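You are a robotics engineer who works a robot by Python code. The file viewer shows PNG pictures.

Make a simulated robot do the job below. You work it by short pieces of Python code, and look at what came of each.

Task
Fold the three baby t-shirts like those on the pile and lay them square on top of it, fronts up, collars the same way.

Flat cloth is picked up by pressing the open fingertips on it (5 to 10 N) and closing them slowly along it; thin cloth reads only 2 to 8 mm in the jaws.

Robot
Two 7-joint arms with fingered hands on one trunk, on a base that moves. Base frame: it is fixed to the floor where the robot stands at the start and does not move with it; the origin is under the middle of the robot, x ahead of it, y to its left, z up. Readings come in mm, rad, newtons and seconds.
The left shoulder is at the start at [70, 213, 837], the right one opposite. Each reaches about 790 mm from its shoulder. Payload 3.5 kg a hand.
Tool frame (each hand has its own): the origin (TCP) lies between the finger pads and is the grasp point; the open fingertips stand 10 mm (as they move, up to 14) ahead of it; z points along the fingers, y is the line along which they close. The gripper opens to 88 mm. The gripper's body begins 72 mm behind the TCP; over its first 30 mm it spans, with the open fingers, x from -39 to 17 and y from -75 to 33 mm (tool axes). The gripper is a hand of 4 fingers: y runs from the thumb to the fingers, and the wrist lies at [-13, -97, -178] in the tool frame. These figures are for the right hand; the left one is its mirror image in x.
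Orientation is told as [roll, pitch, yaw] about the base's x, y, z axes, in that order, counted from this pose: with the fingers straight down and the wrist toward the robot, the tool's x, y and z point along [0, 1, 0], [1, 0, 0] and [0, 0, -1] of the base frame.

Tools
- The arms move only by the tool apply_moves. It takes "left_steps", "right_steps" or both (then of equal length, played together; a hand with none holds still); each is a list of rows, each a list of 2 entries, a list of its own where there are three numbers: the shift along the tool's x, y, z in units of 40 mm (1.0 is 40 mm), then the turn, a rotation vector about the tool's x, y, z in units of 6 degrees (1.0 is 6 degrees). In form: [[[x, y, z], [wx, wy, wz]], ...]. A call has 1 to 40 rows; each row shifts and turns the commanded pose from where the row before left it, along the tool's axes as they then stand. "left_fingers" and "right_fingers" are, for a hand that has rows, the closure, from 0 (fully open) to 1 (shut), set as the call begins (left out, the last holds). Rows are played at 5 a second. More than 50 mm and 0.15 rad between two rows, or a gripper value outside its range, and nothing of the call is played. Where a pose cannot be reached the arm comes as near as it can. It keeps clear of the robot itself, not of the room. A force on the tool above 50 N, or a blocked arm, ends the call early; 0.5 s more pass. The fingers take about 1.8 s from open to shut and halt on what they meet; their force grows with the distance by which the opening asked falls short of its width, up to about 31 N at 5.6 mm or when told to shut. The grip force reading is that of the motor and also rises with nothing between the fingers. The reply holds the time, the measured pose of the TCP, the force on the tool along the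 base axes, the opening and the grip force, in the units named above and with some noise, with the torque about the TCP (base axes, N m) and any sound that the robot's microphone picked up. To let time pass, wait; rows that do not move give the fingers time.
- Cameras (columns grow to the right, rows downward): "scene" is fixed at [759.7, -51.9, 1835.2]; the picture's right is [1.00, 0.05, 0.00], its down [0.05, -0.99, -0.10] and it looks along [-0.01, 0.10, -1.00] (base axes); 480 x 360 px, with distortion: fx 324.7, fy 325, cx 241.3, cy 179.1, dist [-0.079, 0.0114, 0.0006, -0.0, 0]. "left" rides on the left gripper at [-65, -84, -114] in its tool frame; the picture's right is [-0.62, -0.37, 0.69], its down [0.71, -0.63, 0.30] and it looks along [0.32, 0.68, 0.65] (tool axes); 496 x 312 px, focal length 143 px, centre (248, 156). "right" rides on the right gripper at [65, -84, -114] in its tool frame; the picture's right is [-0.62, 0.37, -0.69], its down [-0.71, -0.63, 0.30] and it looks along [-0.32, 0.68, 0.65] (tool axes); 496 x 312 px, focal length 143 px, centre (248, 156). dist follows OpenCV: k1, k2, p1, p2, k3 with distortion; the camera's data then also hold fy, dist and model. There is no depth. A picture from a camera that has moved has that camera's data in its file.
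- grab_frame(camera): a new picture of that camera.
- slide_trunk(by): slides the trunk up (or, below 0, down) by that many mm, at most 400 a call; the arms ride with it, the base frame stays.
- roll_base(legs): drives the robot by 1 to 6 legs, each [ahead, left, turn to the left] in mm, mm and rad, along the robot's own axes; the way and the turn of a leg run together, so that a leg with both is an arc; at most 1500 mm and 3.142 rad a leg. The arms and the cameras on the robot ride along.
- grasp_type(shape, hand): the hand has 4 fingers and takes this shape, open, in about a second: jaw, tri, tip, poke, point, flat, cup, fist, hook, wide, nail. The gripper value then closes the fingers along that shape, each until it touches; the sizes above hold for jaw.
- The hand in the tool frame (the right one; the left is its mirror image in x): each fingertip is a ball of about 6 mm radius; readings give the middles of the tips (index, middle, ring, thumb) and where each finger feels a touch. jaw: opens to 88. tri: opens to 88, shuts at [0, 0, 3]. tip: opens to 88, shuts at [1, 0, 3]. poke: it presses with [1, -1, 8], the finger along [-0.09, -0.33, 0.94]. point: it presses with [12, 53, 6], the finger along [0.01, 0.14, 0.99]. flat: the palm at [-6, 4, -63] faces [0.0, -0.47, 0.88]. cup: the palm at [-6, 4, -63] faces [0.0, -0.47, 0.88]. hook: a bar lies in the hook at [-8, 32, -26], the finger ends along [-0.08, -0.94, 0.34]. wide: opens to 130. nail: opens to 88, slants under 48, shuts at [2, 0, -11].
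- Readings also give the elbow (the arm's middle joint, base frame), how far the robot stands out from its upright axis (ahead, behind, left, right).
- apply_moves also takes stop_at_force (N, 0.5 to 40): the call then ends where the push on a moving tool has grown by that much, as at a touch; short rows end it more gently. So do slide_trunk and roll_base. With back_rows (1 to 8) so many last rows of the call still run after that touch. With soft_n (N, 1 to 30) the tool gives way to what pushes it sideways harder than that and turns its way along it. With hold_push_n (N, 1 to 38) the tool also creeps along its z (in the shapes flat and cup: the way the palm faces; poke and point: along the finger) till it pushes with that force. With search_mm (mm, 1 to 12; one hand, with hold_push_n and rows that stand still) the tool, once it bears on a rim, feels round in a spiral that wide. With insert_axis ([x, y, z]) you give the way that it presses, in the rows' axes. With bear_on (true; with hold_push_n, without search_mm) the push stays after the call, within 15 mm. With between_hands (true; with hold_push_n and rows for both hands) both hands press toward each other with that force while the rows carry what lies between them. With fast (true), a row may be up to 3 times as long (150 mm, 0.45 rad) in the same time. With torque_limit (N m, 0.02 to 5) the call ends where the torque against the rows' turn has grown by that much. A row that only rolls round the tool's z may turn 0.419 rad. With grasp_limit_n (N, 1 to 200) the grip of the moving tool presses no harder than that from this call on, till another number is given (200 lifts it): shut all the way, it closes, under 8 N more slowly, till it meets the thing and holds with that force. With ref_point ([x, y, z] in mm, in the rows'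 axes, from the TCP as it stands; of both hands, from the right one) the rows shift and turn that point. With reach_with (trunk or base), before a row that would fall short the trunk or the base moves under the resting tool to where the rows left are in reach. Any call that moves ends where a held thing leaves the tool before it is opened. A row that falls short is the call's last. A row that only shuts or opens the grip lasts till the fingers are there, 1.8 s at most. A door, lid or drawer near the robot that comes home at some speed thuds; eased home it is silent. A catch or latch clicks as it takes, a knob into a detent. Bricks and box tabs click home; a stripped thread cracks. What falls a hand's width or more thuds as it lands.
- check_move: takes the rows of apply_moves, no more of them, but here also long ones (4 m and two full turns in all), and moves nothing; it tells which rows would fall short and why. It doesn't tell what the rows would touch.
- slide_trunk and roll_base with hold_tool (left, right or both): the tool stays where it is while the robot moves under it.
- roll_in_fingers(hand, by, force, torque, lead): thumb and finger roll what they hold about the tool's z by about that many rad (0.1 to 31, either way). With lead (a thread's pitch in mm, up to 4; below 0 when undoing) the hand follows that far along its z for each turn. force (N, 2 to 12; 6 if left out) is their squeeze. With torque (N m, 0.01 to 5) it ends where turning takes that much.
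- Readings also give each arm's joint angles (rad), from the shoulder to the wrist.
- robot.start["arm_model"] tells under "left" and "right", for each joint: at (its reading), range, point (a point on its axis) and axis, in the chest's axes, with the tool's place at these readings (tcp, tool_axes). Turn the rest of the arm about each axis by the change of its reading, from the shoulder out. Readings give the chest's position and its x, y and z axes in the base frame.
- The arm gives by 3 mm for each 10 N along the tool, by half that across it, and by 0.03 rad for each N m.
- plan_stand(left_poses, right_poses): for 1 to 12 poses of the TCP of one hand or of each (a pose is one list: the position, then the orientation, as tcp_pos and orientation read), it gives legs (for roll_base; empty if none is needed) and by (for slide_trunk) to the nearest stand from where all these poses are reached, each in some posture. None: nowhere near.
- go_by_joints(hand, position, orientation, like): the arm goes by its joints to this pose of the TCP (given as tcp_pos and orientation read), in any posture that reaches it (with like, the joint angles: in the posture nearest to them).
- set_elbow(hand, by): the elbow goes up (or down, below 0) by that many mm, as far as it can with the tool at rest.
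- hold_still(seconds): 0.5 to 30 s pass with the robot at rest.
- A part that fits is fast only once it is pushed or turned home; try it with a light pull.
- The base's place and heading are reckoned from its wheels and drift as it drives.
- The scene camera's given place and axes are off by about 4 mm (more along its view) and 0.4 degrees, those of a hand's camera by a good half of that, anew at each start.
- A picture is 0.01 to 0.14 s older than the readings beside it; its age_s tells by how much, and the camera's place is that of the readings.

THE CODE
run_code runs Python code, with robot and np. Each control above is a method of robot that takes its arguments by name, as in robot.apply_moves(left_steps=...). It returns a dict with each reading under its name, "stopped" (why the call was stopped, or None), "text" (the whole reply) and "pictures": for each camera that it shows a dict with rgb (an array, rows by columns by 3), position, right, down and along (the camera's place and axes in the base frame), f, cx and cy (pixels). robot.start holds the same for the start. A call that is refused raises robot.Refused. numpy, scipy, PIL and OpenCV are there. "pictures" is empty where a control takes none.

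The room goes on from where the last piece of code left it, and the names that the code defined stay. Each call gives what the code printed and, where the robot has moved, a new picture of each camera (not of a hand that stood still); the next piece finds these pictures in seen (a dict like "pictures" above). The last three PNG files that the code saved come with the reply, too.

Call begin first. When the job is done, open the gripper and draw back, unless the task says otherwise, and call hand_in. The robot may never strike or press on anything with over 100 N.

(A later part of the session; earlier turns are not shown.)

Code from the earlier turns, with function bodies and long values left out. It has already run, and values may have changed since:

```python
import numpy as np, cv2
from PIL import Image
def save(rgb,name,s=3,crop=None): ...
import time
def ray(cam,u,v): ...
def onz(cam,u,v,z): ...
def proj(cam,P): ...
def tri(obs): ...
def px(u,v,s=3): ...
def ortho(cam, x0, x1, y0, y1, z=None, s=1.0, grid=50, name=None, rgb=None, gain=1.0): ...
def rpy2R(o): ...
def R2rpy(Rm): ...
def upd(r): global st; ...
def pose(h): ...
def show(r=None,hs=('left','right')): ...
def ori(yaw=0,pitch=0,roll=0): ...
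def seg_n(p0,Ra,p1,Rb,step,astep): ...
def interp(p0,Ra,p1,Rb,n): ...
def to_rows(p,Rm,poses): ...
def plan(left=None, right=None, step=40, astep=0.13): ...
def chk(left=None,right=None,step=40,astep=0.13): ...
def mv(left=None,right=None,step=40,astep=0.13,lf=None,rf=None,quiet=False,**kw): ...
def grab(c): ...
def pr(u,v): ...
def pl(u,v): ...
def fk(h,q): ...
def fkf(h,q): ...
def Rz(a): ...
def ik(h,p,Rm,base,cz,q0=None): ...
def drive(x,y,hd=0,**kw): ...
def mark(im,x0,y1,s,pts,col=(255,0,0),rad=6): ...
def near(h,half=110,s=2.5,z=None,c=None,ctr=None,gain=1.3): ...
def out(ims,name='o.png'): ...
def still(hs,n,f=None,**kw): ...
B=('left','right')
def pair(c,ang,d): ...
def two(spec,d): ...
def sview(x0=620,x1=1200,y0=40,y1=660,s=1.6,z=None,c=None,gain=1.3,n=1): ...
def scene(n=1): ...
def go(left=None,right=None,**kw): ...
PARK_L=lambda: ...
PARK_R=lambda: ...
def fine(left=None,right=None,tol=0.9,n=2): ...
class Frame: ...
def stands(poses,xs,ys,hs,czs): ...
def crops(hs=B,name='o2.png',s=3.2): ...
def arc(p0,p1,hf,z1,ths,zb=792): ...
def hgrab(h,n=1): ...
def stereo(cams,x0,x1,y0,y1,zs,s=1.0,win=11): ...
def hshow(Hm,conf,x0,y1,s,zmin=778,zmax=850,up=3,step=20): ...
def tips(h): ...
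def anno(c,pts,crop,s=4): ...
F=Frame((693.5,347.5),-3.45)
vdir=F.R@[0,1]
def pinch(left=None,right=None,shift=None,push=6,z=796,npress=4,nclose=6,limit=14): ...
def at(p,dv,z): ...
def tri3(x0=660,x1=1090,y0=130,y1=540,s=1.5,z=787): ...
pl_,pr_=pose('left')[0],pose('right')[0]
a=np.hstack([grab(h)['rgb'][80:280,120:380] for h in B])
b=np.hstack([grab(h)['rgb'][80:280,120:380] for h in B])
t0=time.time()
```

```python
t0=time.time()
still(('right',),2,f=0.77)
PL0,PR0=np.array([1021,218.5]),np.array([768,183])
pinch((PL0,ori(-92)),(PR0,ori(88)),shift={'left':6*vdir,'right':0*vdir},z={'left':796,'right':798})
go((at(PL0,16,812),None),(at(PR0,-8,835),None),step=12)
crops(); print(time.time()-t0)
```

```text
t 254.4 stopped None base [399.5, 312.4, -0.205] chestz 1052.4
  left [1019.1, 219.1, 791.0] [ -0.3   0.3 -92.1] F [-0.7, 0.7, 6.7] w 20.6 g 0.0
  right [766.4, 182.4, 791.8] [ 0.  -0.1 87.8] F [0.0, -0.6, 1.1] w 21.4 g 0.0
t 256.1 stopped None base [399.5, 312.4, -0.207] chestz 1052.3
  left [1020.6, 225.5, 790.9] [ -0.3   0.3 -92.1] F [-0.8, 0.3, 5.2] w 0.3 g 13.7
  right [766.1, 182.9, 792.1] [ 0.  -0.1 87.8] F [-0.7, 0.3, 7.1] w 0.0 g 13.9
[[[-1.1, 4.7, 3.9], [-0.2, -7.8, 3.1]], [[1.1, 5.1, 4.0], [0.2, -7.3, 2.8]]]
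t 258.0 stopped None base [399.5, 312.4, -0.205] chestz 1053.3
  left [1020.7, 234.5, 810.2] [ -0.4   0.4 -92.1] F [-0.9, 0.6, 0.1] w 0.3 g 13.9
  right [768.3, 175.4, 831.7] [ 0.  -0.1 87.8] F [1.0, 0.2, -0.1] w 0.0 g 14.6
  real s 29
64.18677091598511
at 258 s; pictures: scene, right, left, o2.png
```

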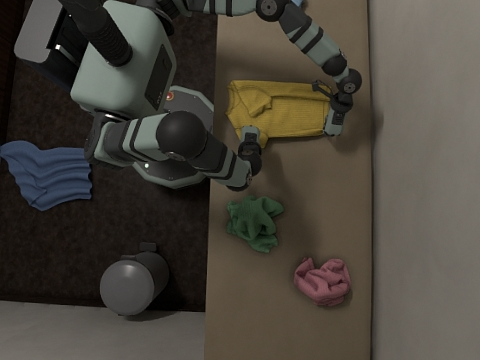

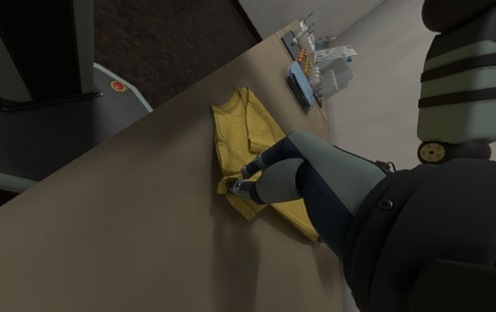

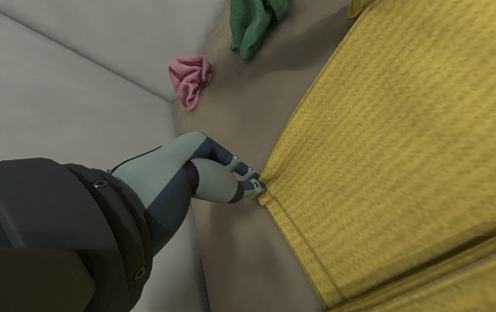

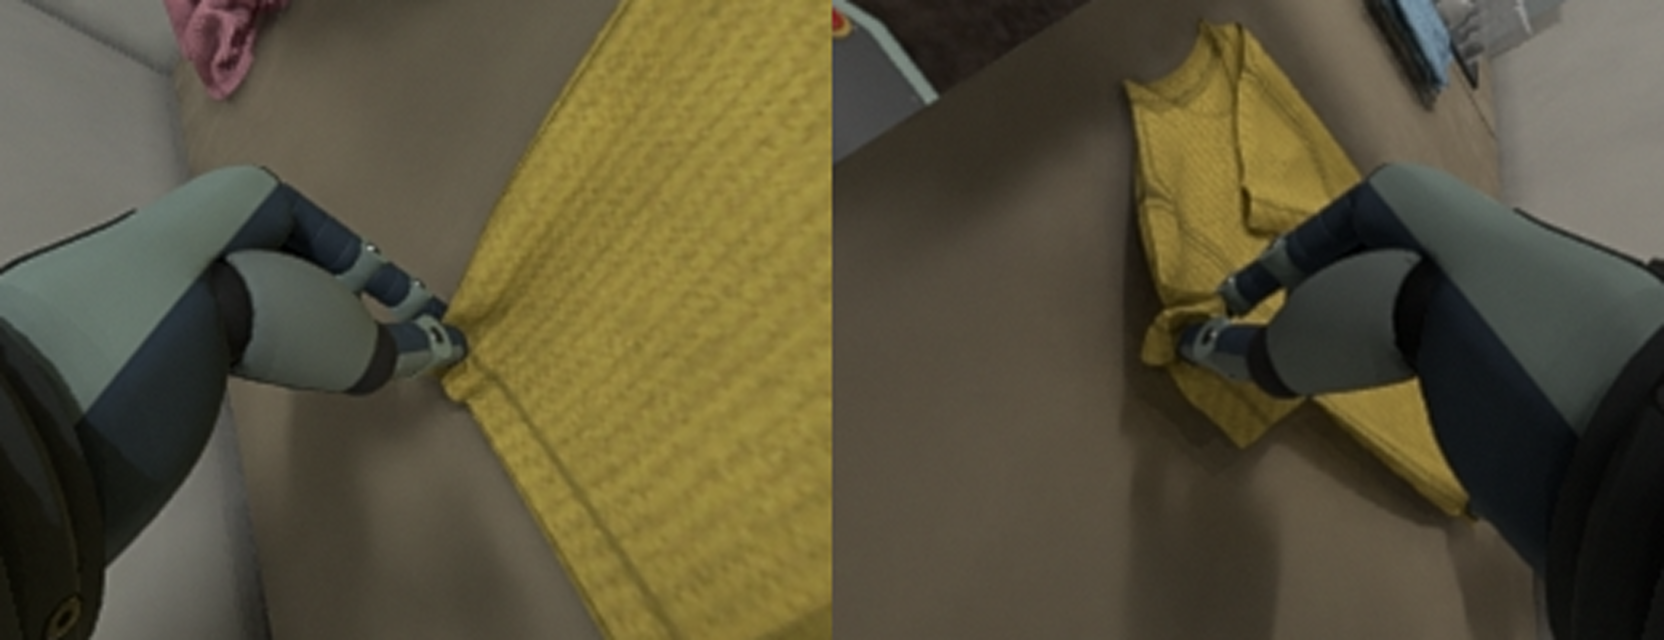

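```python
tri3(y0=100,y1=480,s=1.5)
```

```text
at 258 s; pictures: o.png
```

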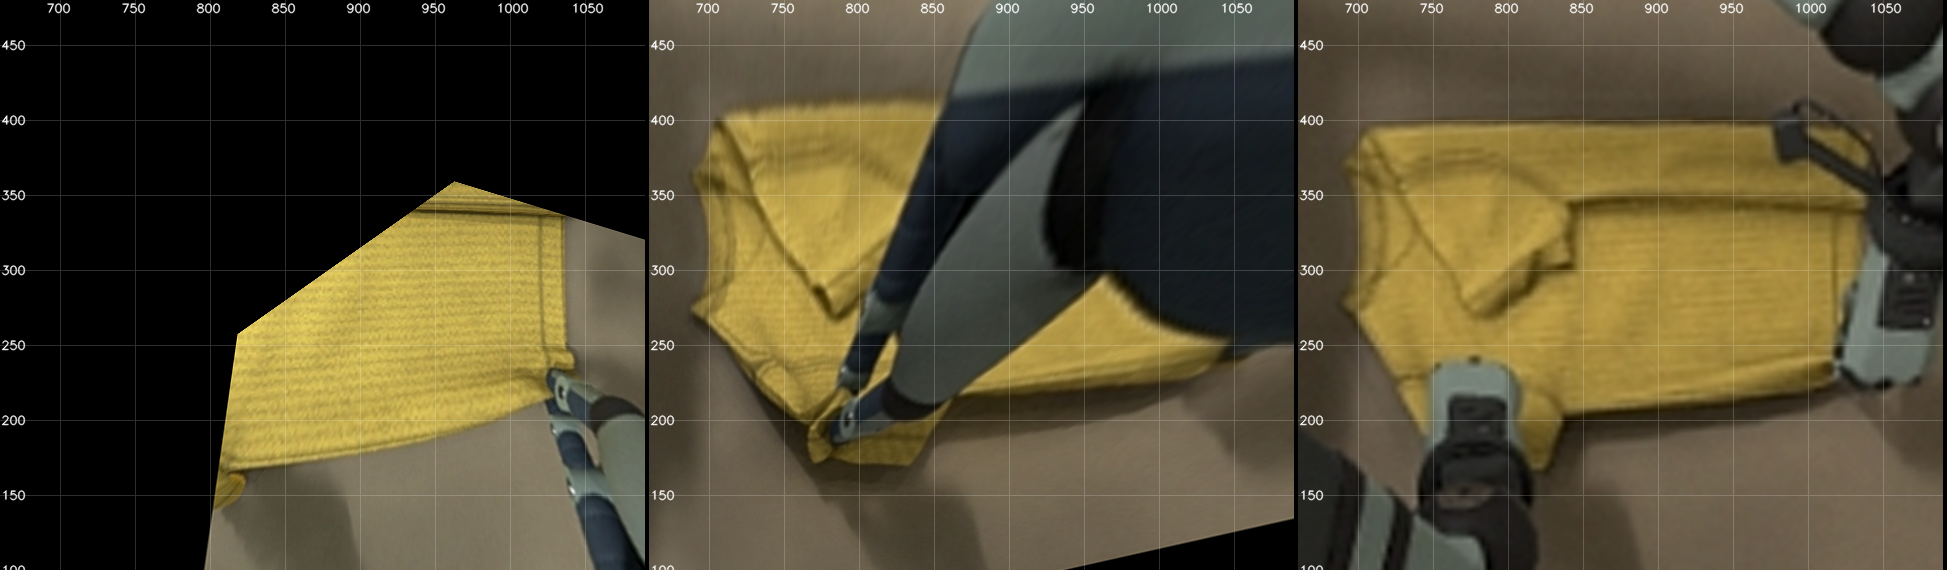

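```python
t0=time.time()
vdir=np.array([0,1.]); udir=np.array([1.,0])
Lw=[([1021,y,z],None) for y,z in ((241,814),(252,816),(263,812),(271,805),(275,799))]
Rw=[([768,y,z],None) for y,z in ((210,860),(251,872),(292,860),(320,833),(330,810))]
go(Lw,Rw,step=20)
tri3(y0=100,y1=480,s=1.5); print(time.time()-t0)
```

```text
t 261.5 stopped None base [399.5, 312.4, -0.205] chestz 1053.1
  left [1020.6, 274.6, 799.3] [ -0.3   0.2 -92.1] F [-0.2, -0.7, 0.5] w 0.3 g 14.1
  right [766.8, 331.2, 810.3] [ 0.1  0.1 87.8] F [-0.1, -0.1, 0.9] w 0.0 g 14.4
  real s 49
55.28934383392334
at 262 s; pictures: scene, right, left, o.png
```

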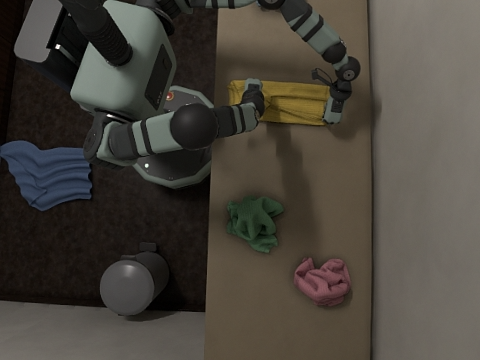

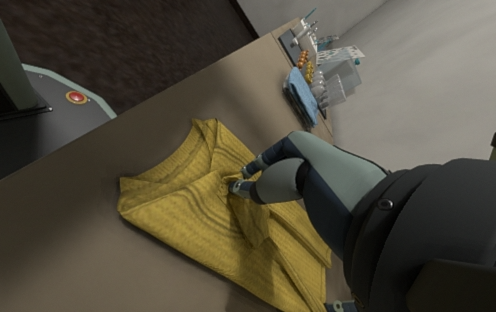

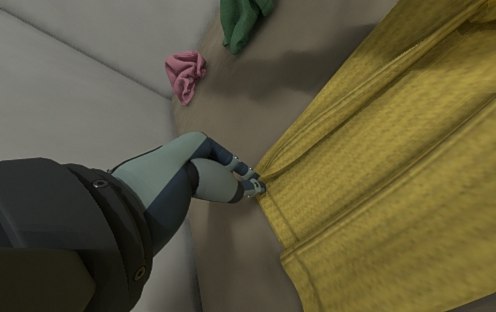

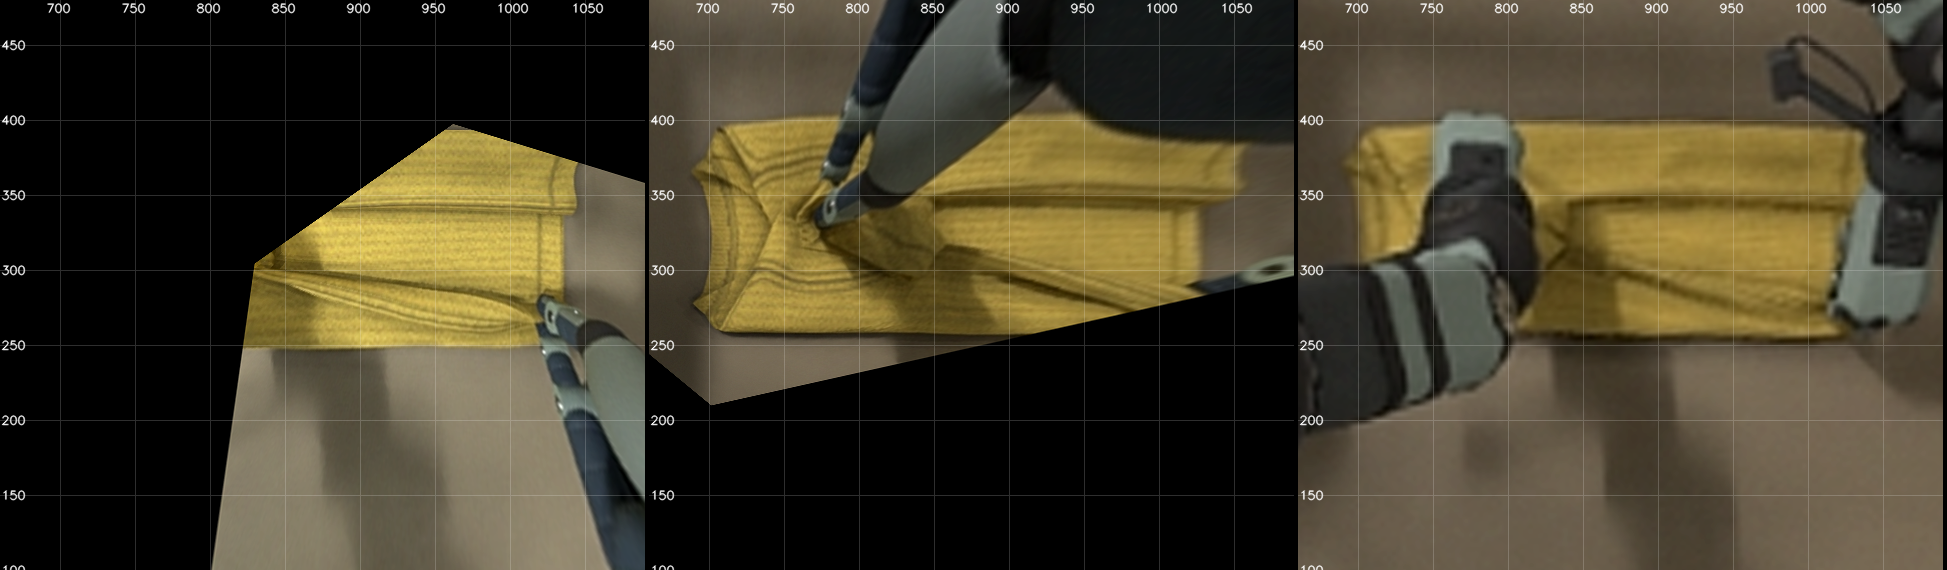

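```python
t0=time.time()
pl_,pr_=pose('left')[0],pose('right')[0]
still(B,5,f={'left':0.68,'right':0.55}); show()
a=np.hstack([grab(h)['rgb'][80:280,120:380] for h in B])
go([(at(pl_,10,797),None),(at(pl_,42,797),None),(at(pl_,52,830),None)],[(at(pr_,10,806),None),(at(pr_,55,806),None),(at(pr_,60,845),None)],step=18)
b=np.hstack([grab(h)['rgb'][80:280,120:380] for h in B])
save(np.vstack([a,b]),'o2.png',2.6); print(time.time()-t0)
```

```text
t 266.7 stopped None base [399.5, 312.4, -0.205] chestz 1052.5
  left [1020.5, 274.8, 799.1] [ -0.3   0.2 -92.1] F [-0.4, 0.3, 0.3] w 13.1 g 1.3
  right [766.6, 331.4, 810.5] [ 0.   0.1 87.8] F [1.3, 0.6, 0.1] w 40.2 g 0.1
t 269.1 stopped None base [399.5, 312.4, -0.205] chestz 1051.8
  left [1021.2, 325.6, 828.1] [ -0.4   0.2 -92.1] F [0.2, 0.3, 0.4] w 27.8 g 0.1
  right [766.3, 389.0, 844.7] [ 0.   0.1 87.8] F [-1.1, -0.8, 0.8] w 40.2 g 0.2
  real s 18
76.62269973754883
at 269 s; pictures: scene, right, left, o2.png
```

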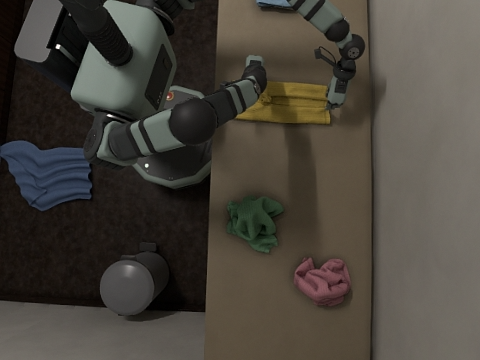

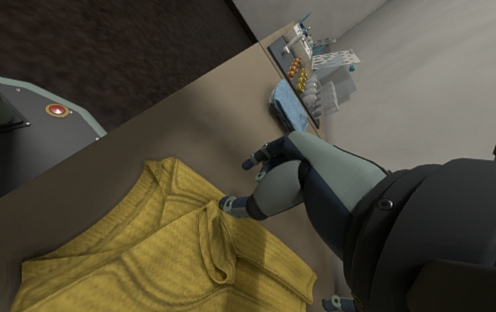

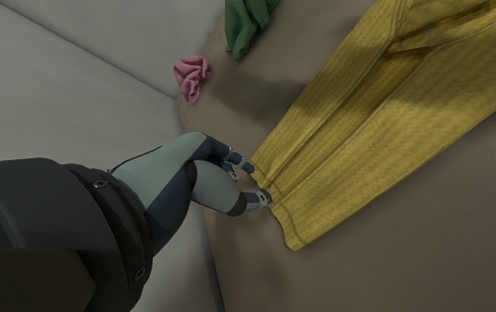

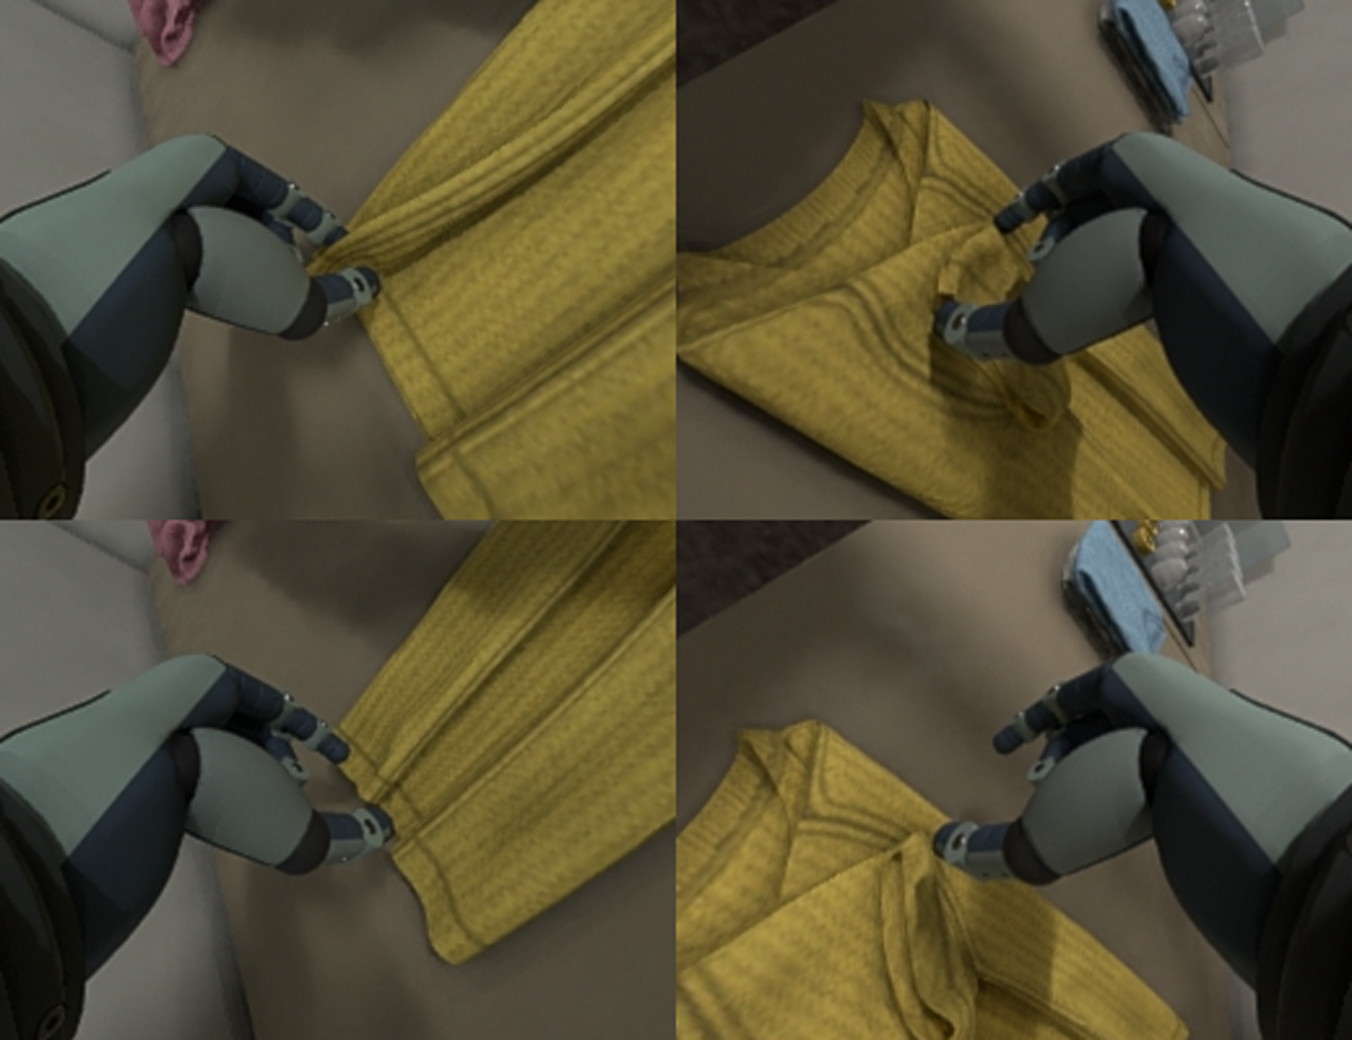

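```python
t0=time.time()
go([([1000,430,920],ori(-50)),([930,540,930],ori(-25))],[([790,260,920],ori(65)),([850,60,940],ori(20))],step=48)
drive(395,325,0)
go(([900,600,950],ori(-20)),([900,20,950],ori(20)),step=48,quiet=True)
cs=scene(2)
def scan(h,pts,Rm):
    cams=[]
    for p in pts:
        mv(**{h:(p,Rm)},quiet=True,step=48); cams.append(hgrab(h,2))
    return cams
cams=scan('right',[[900,190,900],[940,180,900],[900,150,905],[980,170,905]],ori(15))
Hm,conf,_=stereo(cams,680,1060,230,420,np.arange(774,830,1.5),s=1.0,win=9)
Image.fromarray(np.vstack([ortho(cs,680,1060,230,420,s=3,gain=1.3,z=790,grid=20),ortho(cams[1],680,1060,230,420,s=3,gain=1.3,z=792,grid=20),hshow(Hm,conf,680,420,1.0,zmax=820,step=15)])).save('o.png'); print(time.time()-t0)
```

```text
t 273.0 stopped None base [399.5, 312.4, -0.205] chestz 1052.7
  left [928.1, 541.7, 931.1] [ -0.2  -0.2 -24.9] F [-0.1, 0.5, 1.1] w 28.0 g 0.1
  right [849.7, 62.5, 938.7] [-0.1  0.1 20.1] F [1.0, 0.2, -0.7] w 40.2 g 0.0
  real s 8
base [392.7, 326.5, 0.0] None
26.451247930526733
at 280 s; pictures: scene, right, left, o.png
```

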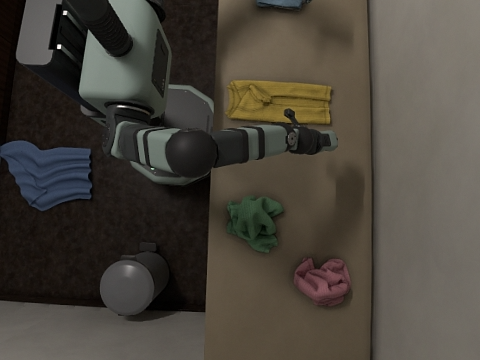

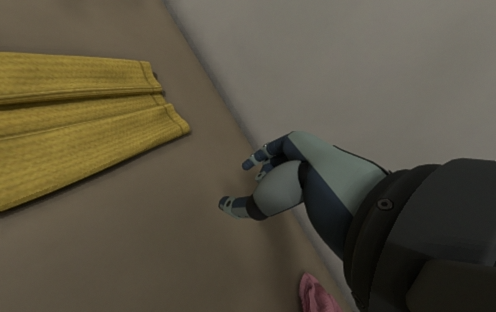

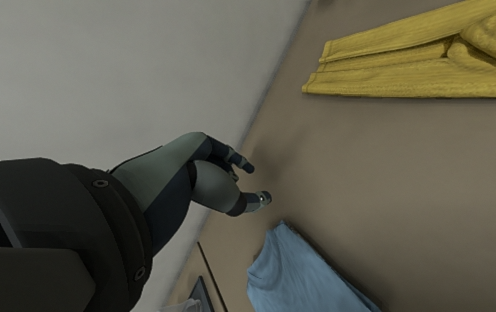

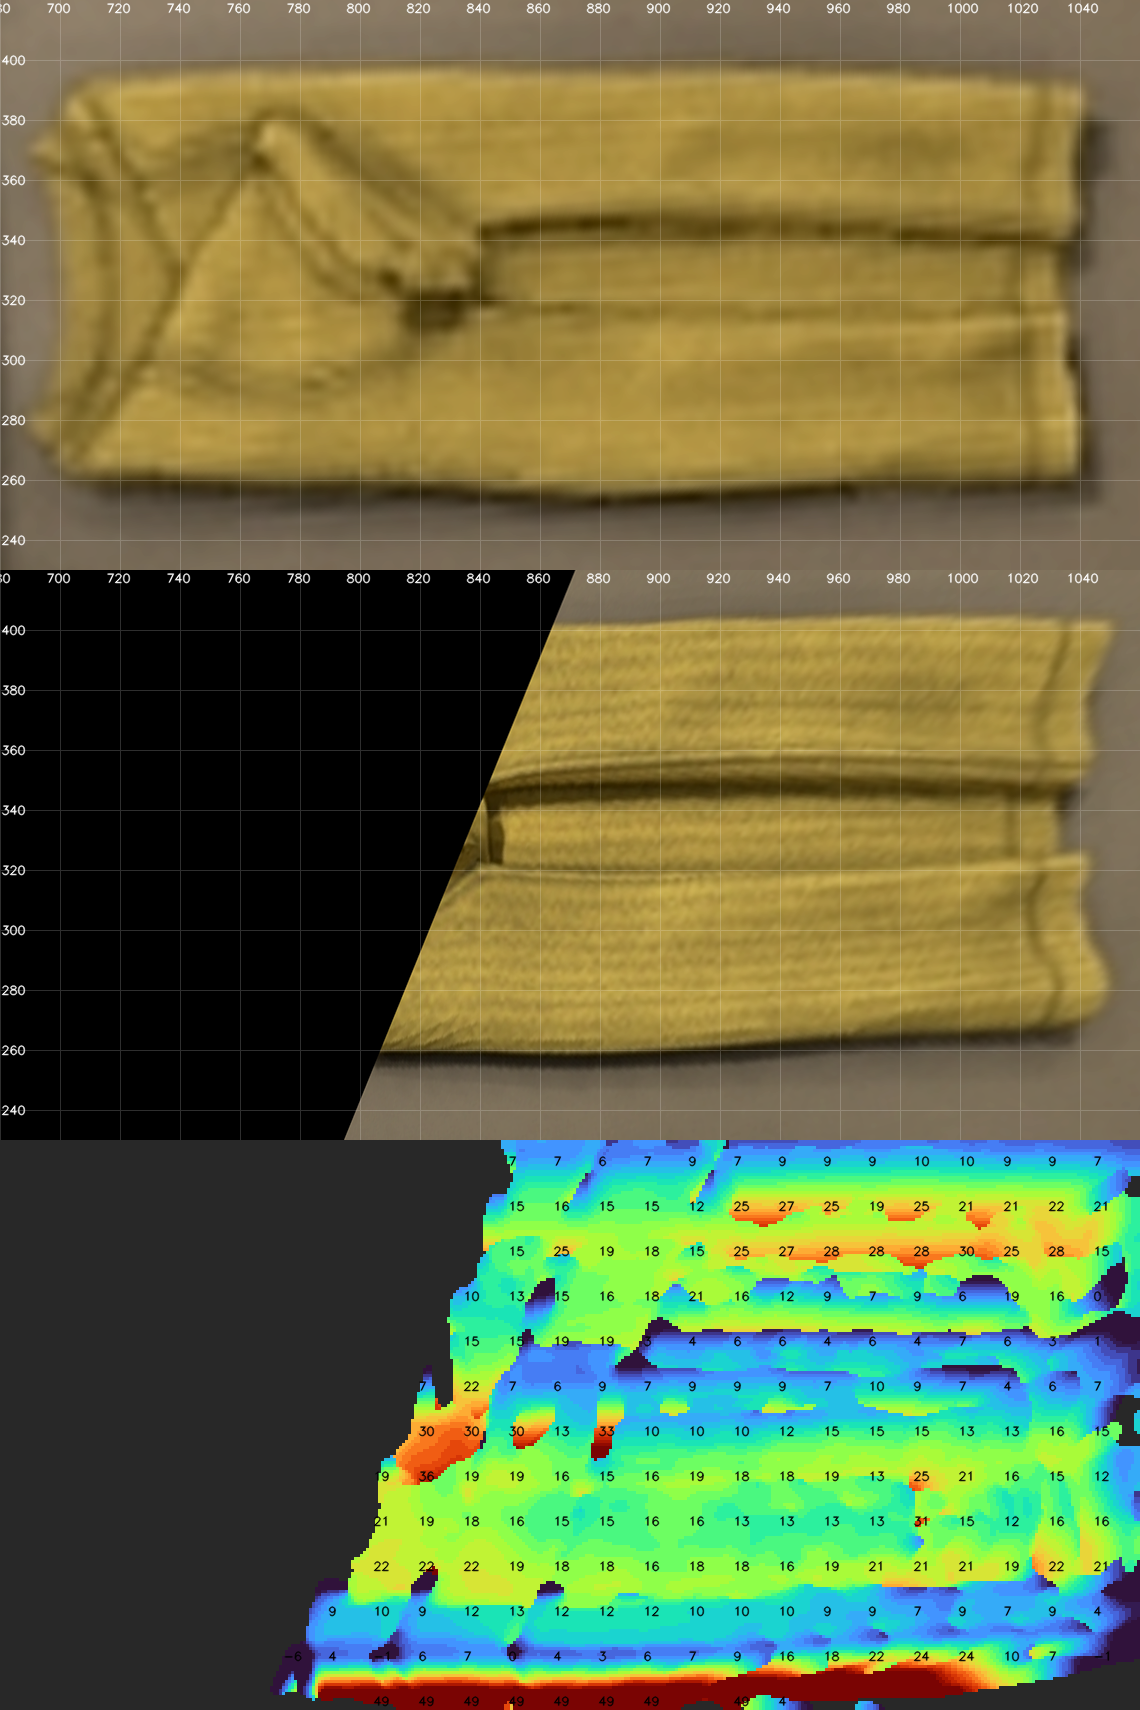

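```python
t0=time.time()
go(right=[([850,230,900],ori(45)),([792,300,835],ori(55))],rf=0.93,step=45,quiet=True)
go(right=[([792,300,808],None),([822,352,808],None),([838,376,812],None),([842,380,850],None)],step=15,quiet=True)
c=grab('right'); save(c['rgb'],'r.png',2)
RL,RR=ori(-12,0,-20),ori(12,0,20)
go([([1000,450,900],RL),([1018,382,835],RL)],[([980,250,900],ori(20,0,10)),([1018,278,835],RR)],lf=0.72,rf=0.72,step=45)
out([near('left',s=3.5,half=90,z=795),near('right',s=3.5,half=90,z=795)]); print(time.time()-t0)
```

```text
t 288.2 stopped None base [392.7, 326.5, 0.0] chestz 1050.9
  left [1019.9, 381.7, 834.7] [-20.   -0.2 -12. ] F [0.4, -0.2, 0.5] w 25.0 g 0.0
  right [1016.8, 278.1, 834.3] [19.8  0.1 12.3] F [0.9, -0.4, -0.3] w 22.6 g 0.0
  real s 4
22.66924285888672
at 288 s; pictures: scene, right, left, r.png, o.png
```

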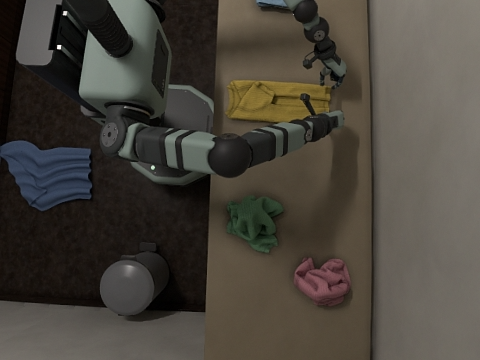

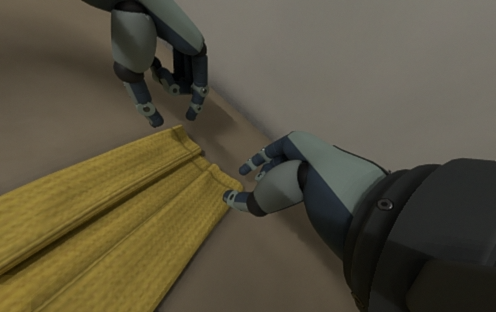

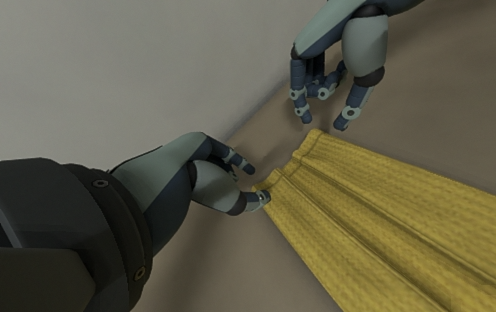

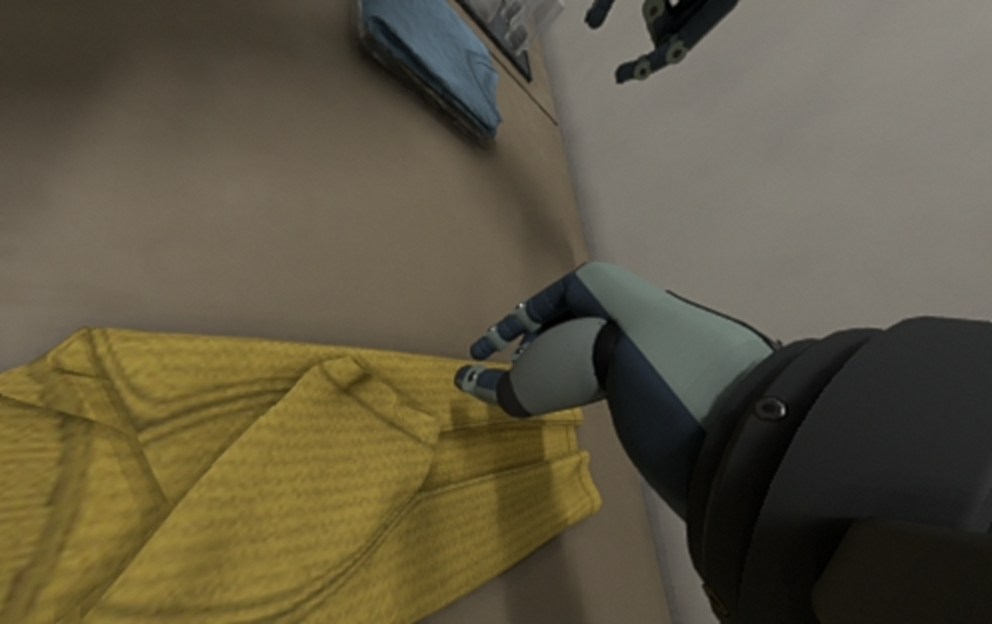

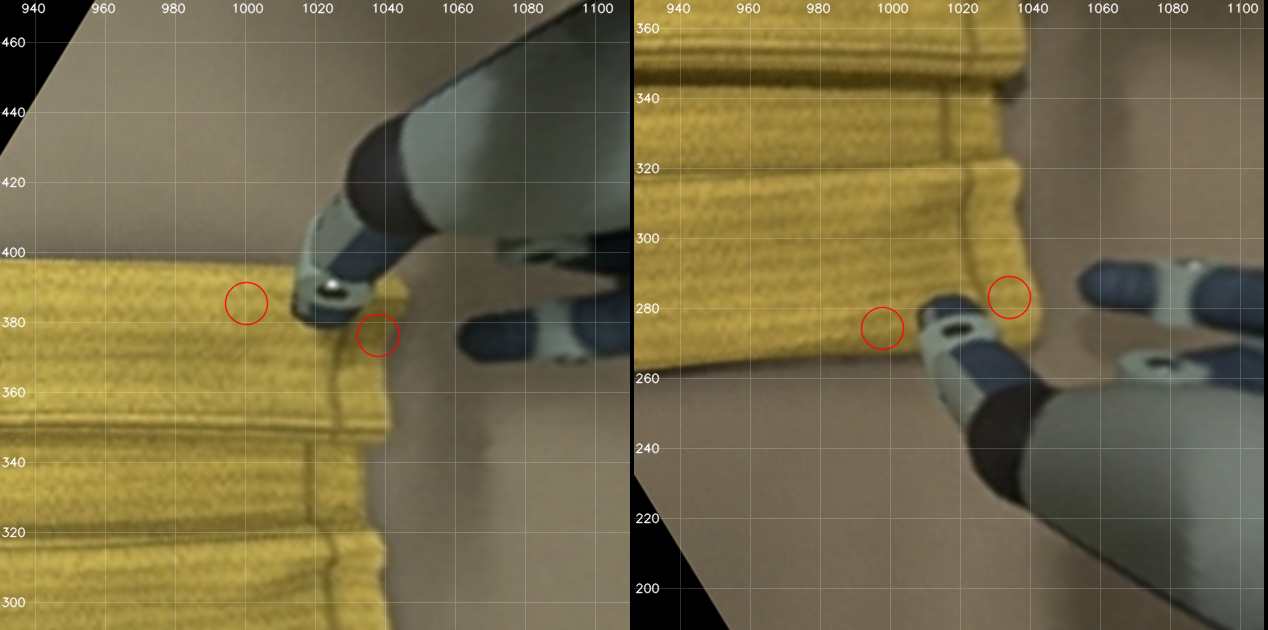

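```python
t0=time.time()
PL0,PR0=np.array([1017.5,379]),np.array([1017.5,283])
pinch((PL0,RL),(PR0,RR),shift={'left':-6*udir,'right':-6*udir},z=798,push=7)
pl_,pr_=pose('left')[0],pose('right')[0]
go((pl_+[-10,1,35],None),(pr_+[-10,-1,35],None),step=12)
crops(); print(time.time()-t0)
```

```text
t 291.8 stopped None base [392.7, 326.5, 0.0] chestz 1051.8
  left [1016.9, 376.5, 792.7] [-20.   -0.3 -12. ] F [-0.3, 1.3, 6.3] w 24.8 g 0.0
  right [1017.6, 288.0, 793.2] [20.5 -0.4 11.7] F [0.4, -1.5, 5.0] w 27.4 g 8.6
t 293.6 stopped None base [392.7, 326.5, 0.0] chestz 1051.8
  left [1010.0, 376.4, 793.4] [-20.1  -0.4 -12. ] F [0.4, 1.2, 7.1] w 0.0 g 14.1
  right [1012.1, 289.0, 791.1] [20.5 -0.8 11.8] F [1.3, -1.1, 7.7] w 12.8 g 14.0
[[[-2.7, 4.4, 3.7], [-0.7, -8.7, 3.0]], [[2.4, 8.2, 1.9], [0.7, -6.1, 0.2]]]
t 294.8 stopped None base [392.7, 326.5, 0.0] chestz 1052.1
  left [999.3, 376.6, 823.2] [-19.9  -0.1 -12. ] F [-0.5, -0.1, -0.3] w 0.0 g 13.7
  right [1000.2, 288.8, 821.0] [20.3 -0.2 11.7] F [0.5, 0.4, -0.6] w 11.4 g 13.9
  real s 16
76.3194363117218
at 295 s; pictures: scene, right, left, o2.png
```

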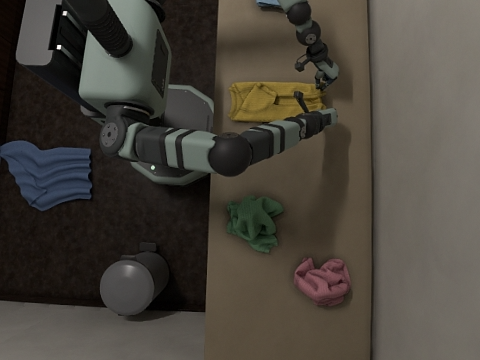

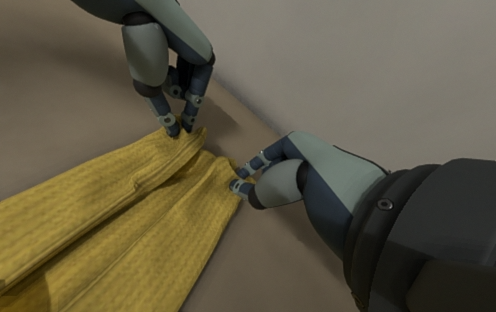

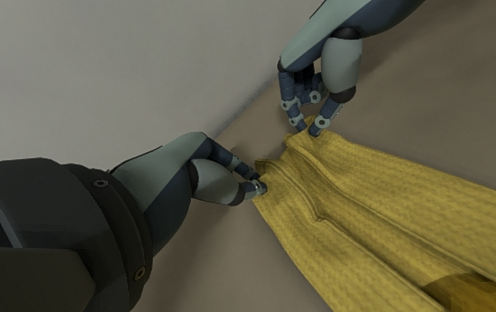

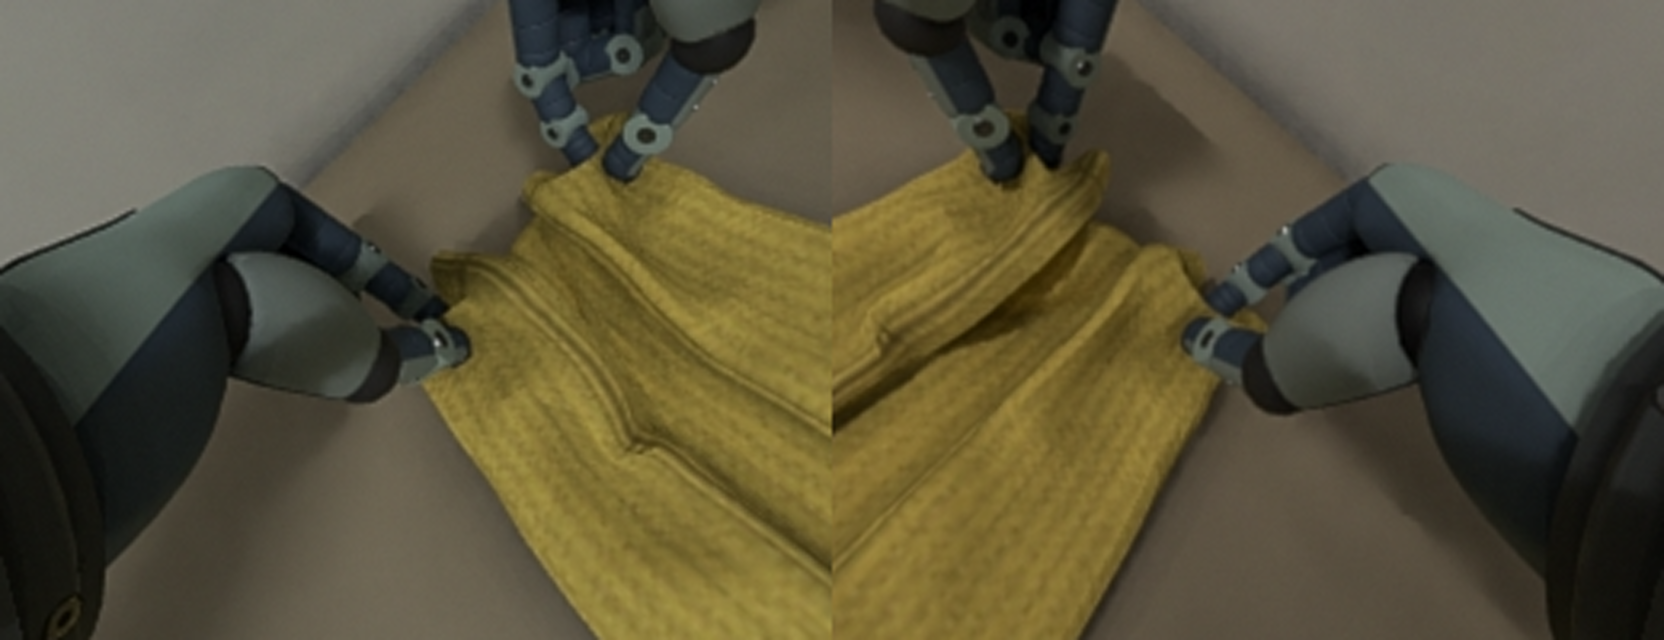

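```python
t0=time.time()
def both(path,yl,yr,Rl=None,Rr=None,**kw):
    return go([([x,yl,z],Rl) for x,z in path],[([x,yr,z],Rr) for x,z in path],**kw)
both([(975,870),(930,905),(880,918)],376,285,step=25)
save(np.hstack([grab('left')['rgb'][60:,150:450],grab('right')['rgb'][60:,46:346]]),'o2.png',2.8)
out([sview(s=2,x0=650,x1=1100,y0=200,y1=480)]); print(time.time()-t0)
```

```text
t 297.1 stopped None base [392.7, 326.5, 0.0] chestz 1052.4
  left [882.2, 375.5, 920.5] [-19.9   0.  -11.9] F [-0.1, -1.2, 0.5] w 0.0 g 14.0
  right [881.2, 286.6, 918.2] [20.3 -0.3 11.7] F [1.3, -0.1, -0.7] w 11.3 g 14.5
  real s 23
29.804160118103027
at 297 s; pictures: scene, right, left, o2.png, o.png
```

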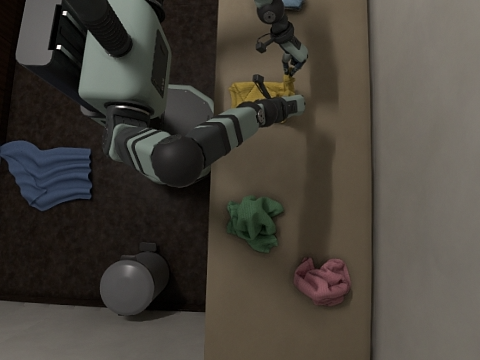

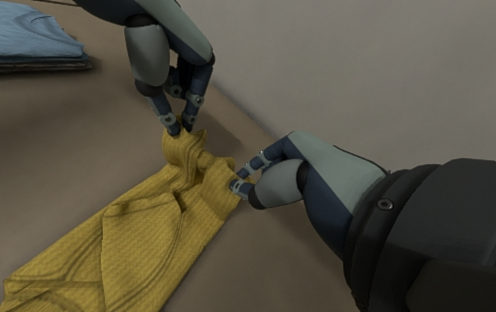

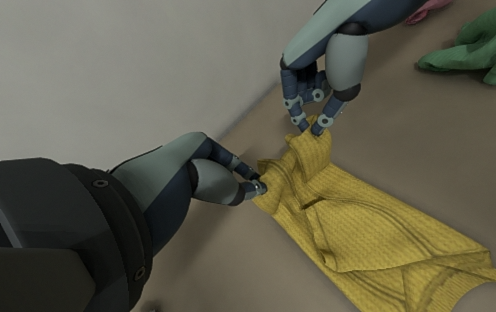

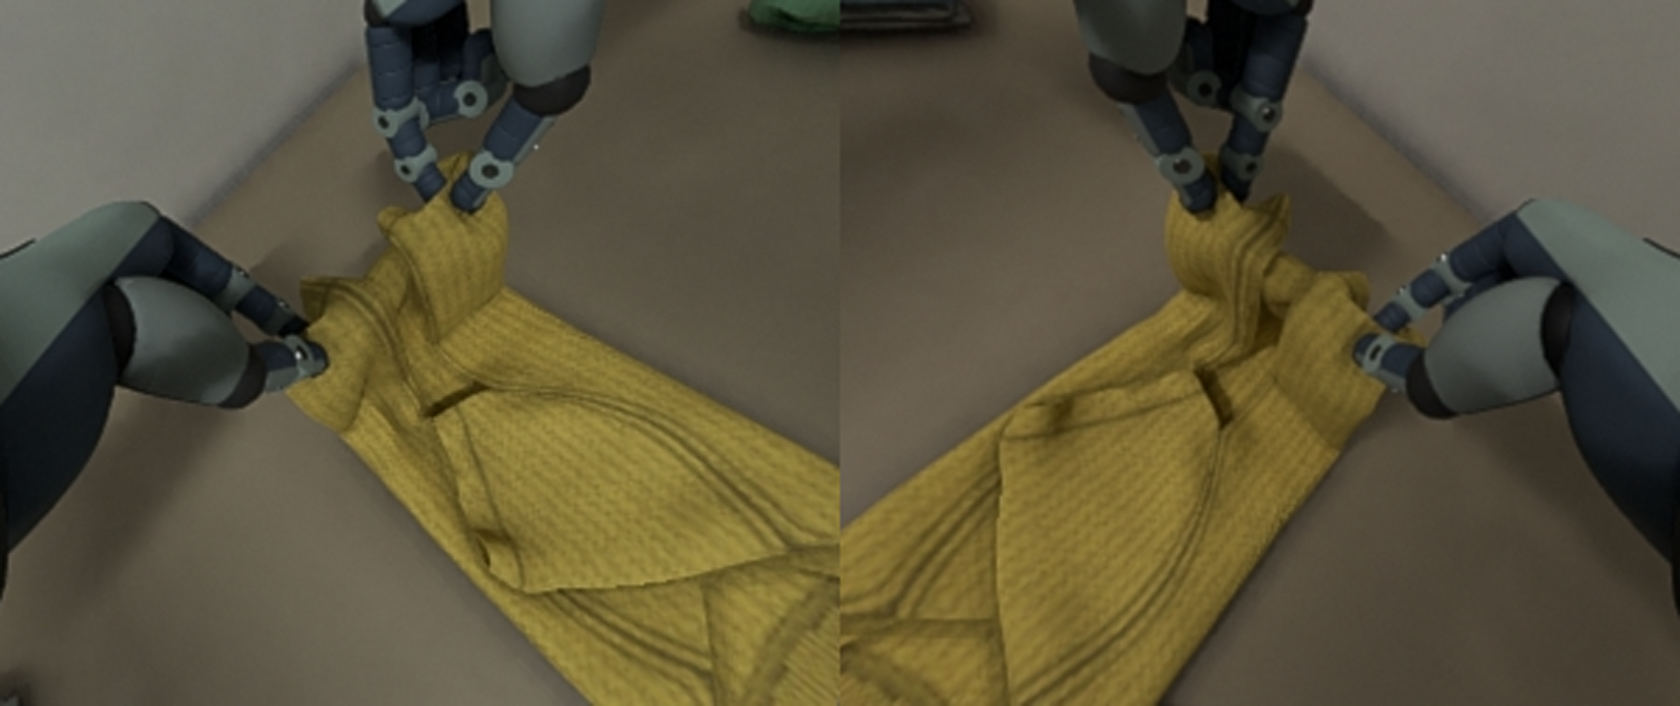

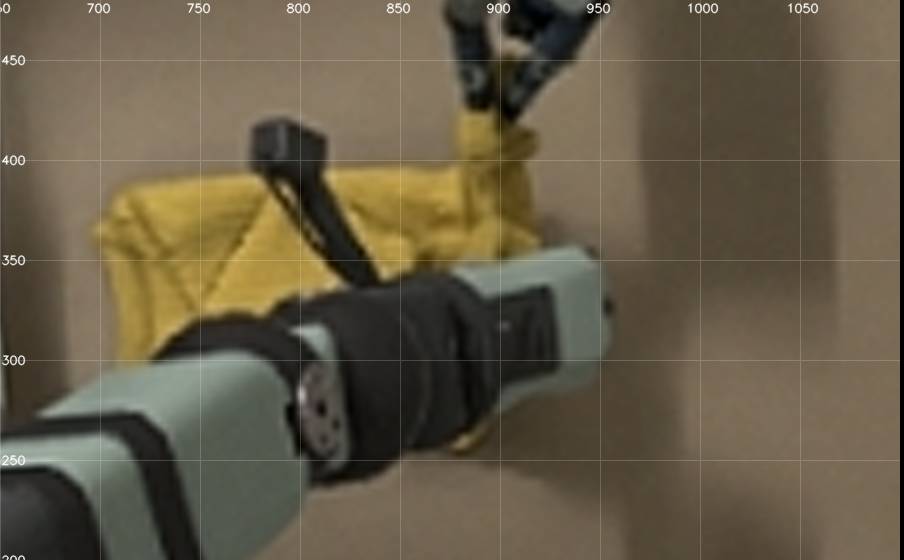

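```python
t0=time.time()
def chkgo(*a,**k):
    try: return both(*a,**k)
    except RuntimeError as e: print(e)
c=chk([([x,376,z],None) for x,z in [(830,912),(780,880),(748,845),(738,822)]],[([x,285,z],None) for x,z in [(830,912),(780,880),(748,845),(738,822)]])['text']; print(c[:300])
if not c.startswith('every'):
    upd(robot.roll_base(legs=[[-110,0,0]],hold_tool='both')); show()
both([(830,912),(780,880),(748,845),(738,822)],376,285,step=25)
save(np.hstack([grab('left')['rgb'][60:,150:450],grab('right')['rgb'][60:,46:346]]),'o2.png',2.8)
tri3(x0=640,x1=940,y0=200,y1=460,s=2,z=795); print(time.time()-t0)
```

```text
left hand would fall short: row 5, 6, 7 (row 5: joint 4 at its end (1 is at the shoulder); short by 7.0 mm and 0.0 rad; the last pose is in reach with the trunk moved by 50.0 mm; with reach_with the robot looks for a place from which the rows are in reach)
right hand would fall short: row 5, 6, 7 (r
t 300.4 stopped None base [280.8, 321.5, 0.001] chestz 1054.2
  left [883.6, 375.1, 918.8] [-19.9   0.2 -11.9] F [-0.1, -0.6, 0.5] w 0.0 g 13.6
  right [880.3, 285.9, 917.2] [20.5 -0.2 11.8] F [0.8, 0.2, -0.8] w 11.3 g 14.0
t 302.8 stopped None base [280.8, 321.5, 0.001] chestz 1051.4
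  left [737.2, 376.1, 821.3] [-19.9   0.2 -11.9] F [-0.1, -0.3, -0.9] w 0.0 g 13.8
  right [737.9, 284.7, 822.2] [20.5 -0.2 11.8] F [0.8, -0.1, 0.2] w 11.3 g 13.9
  real s 28
66.06787300109863
at 303 s; pictures: scene, right, left, o2.png, o.png
```

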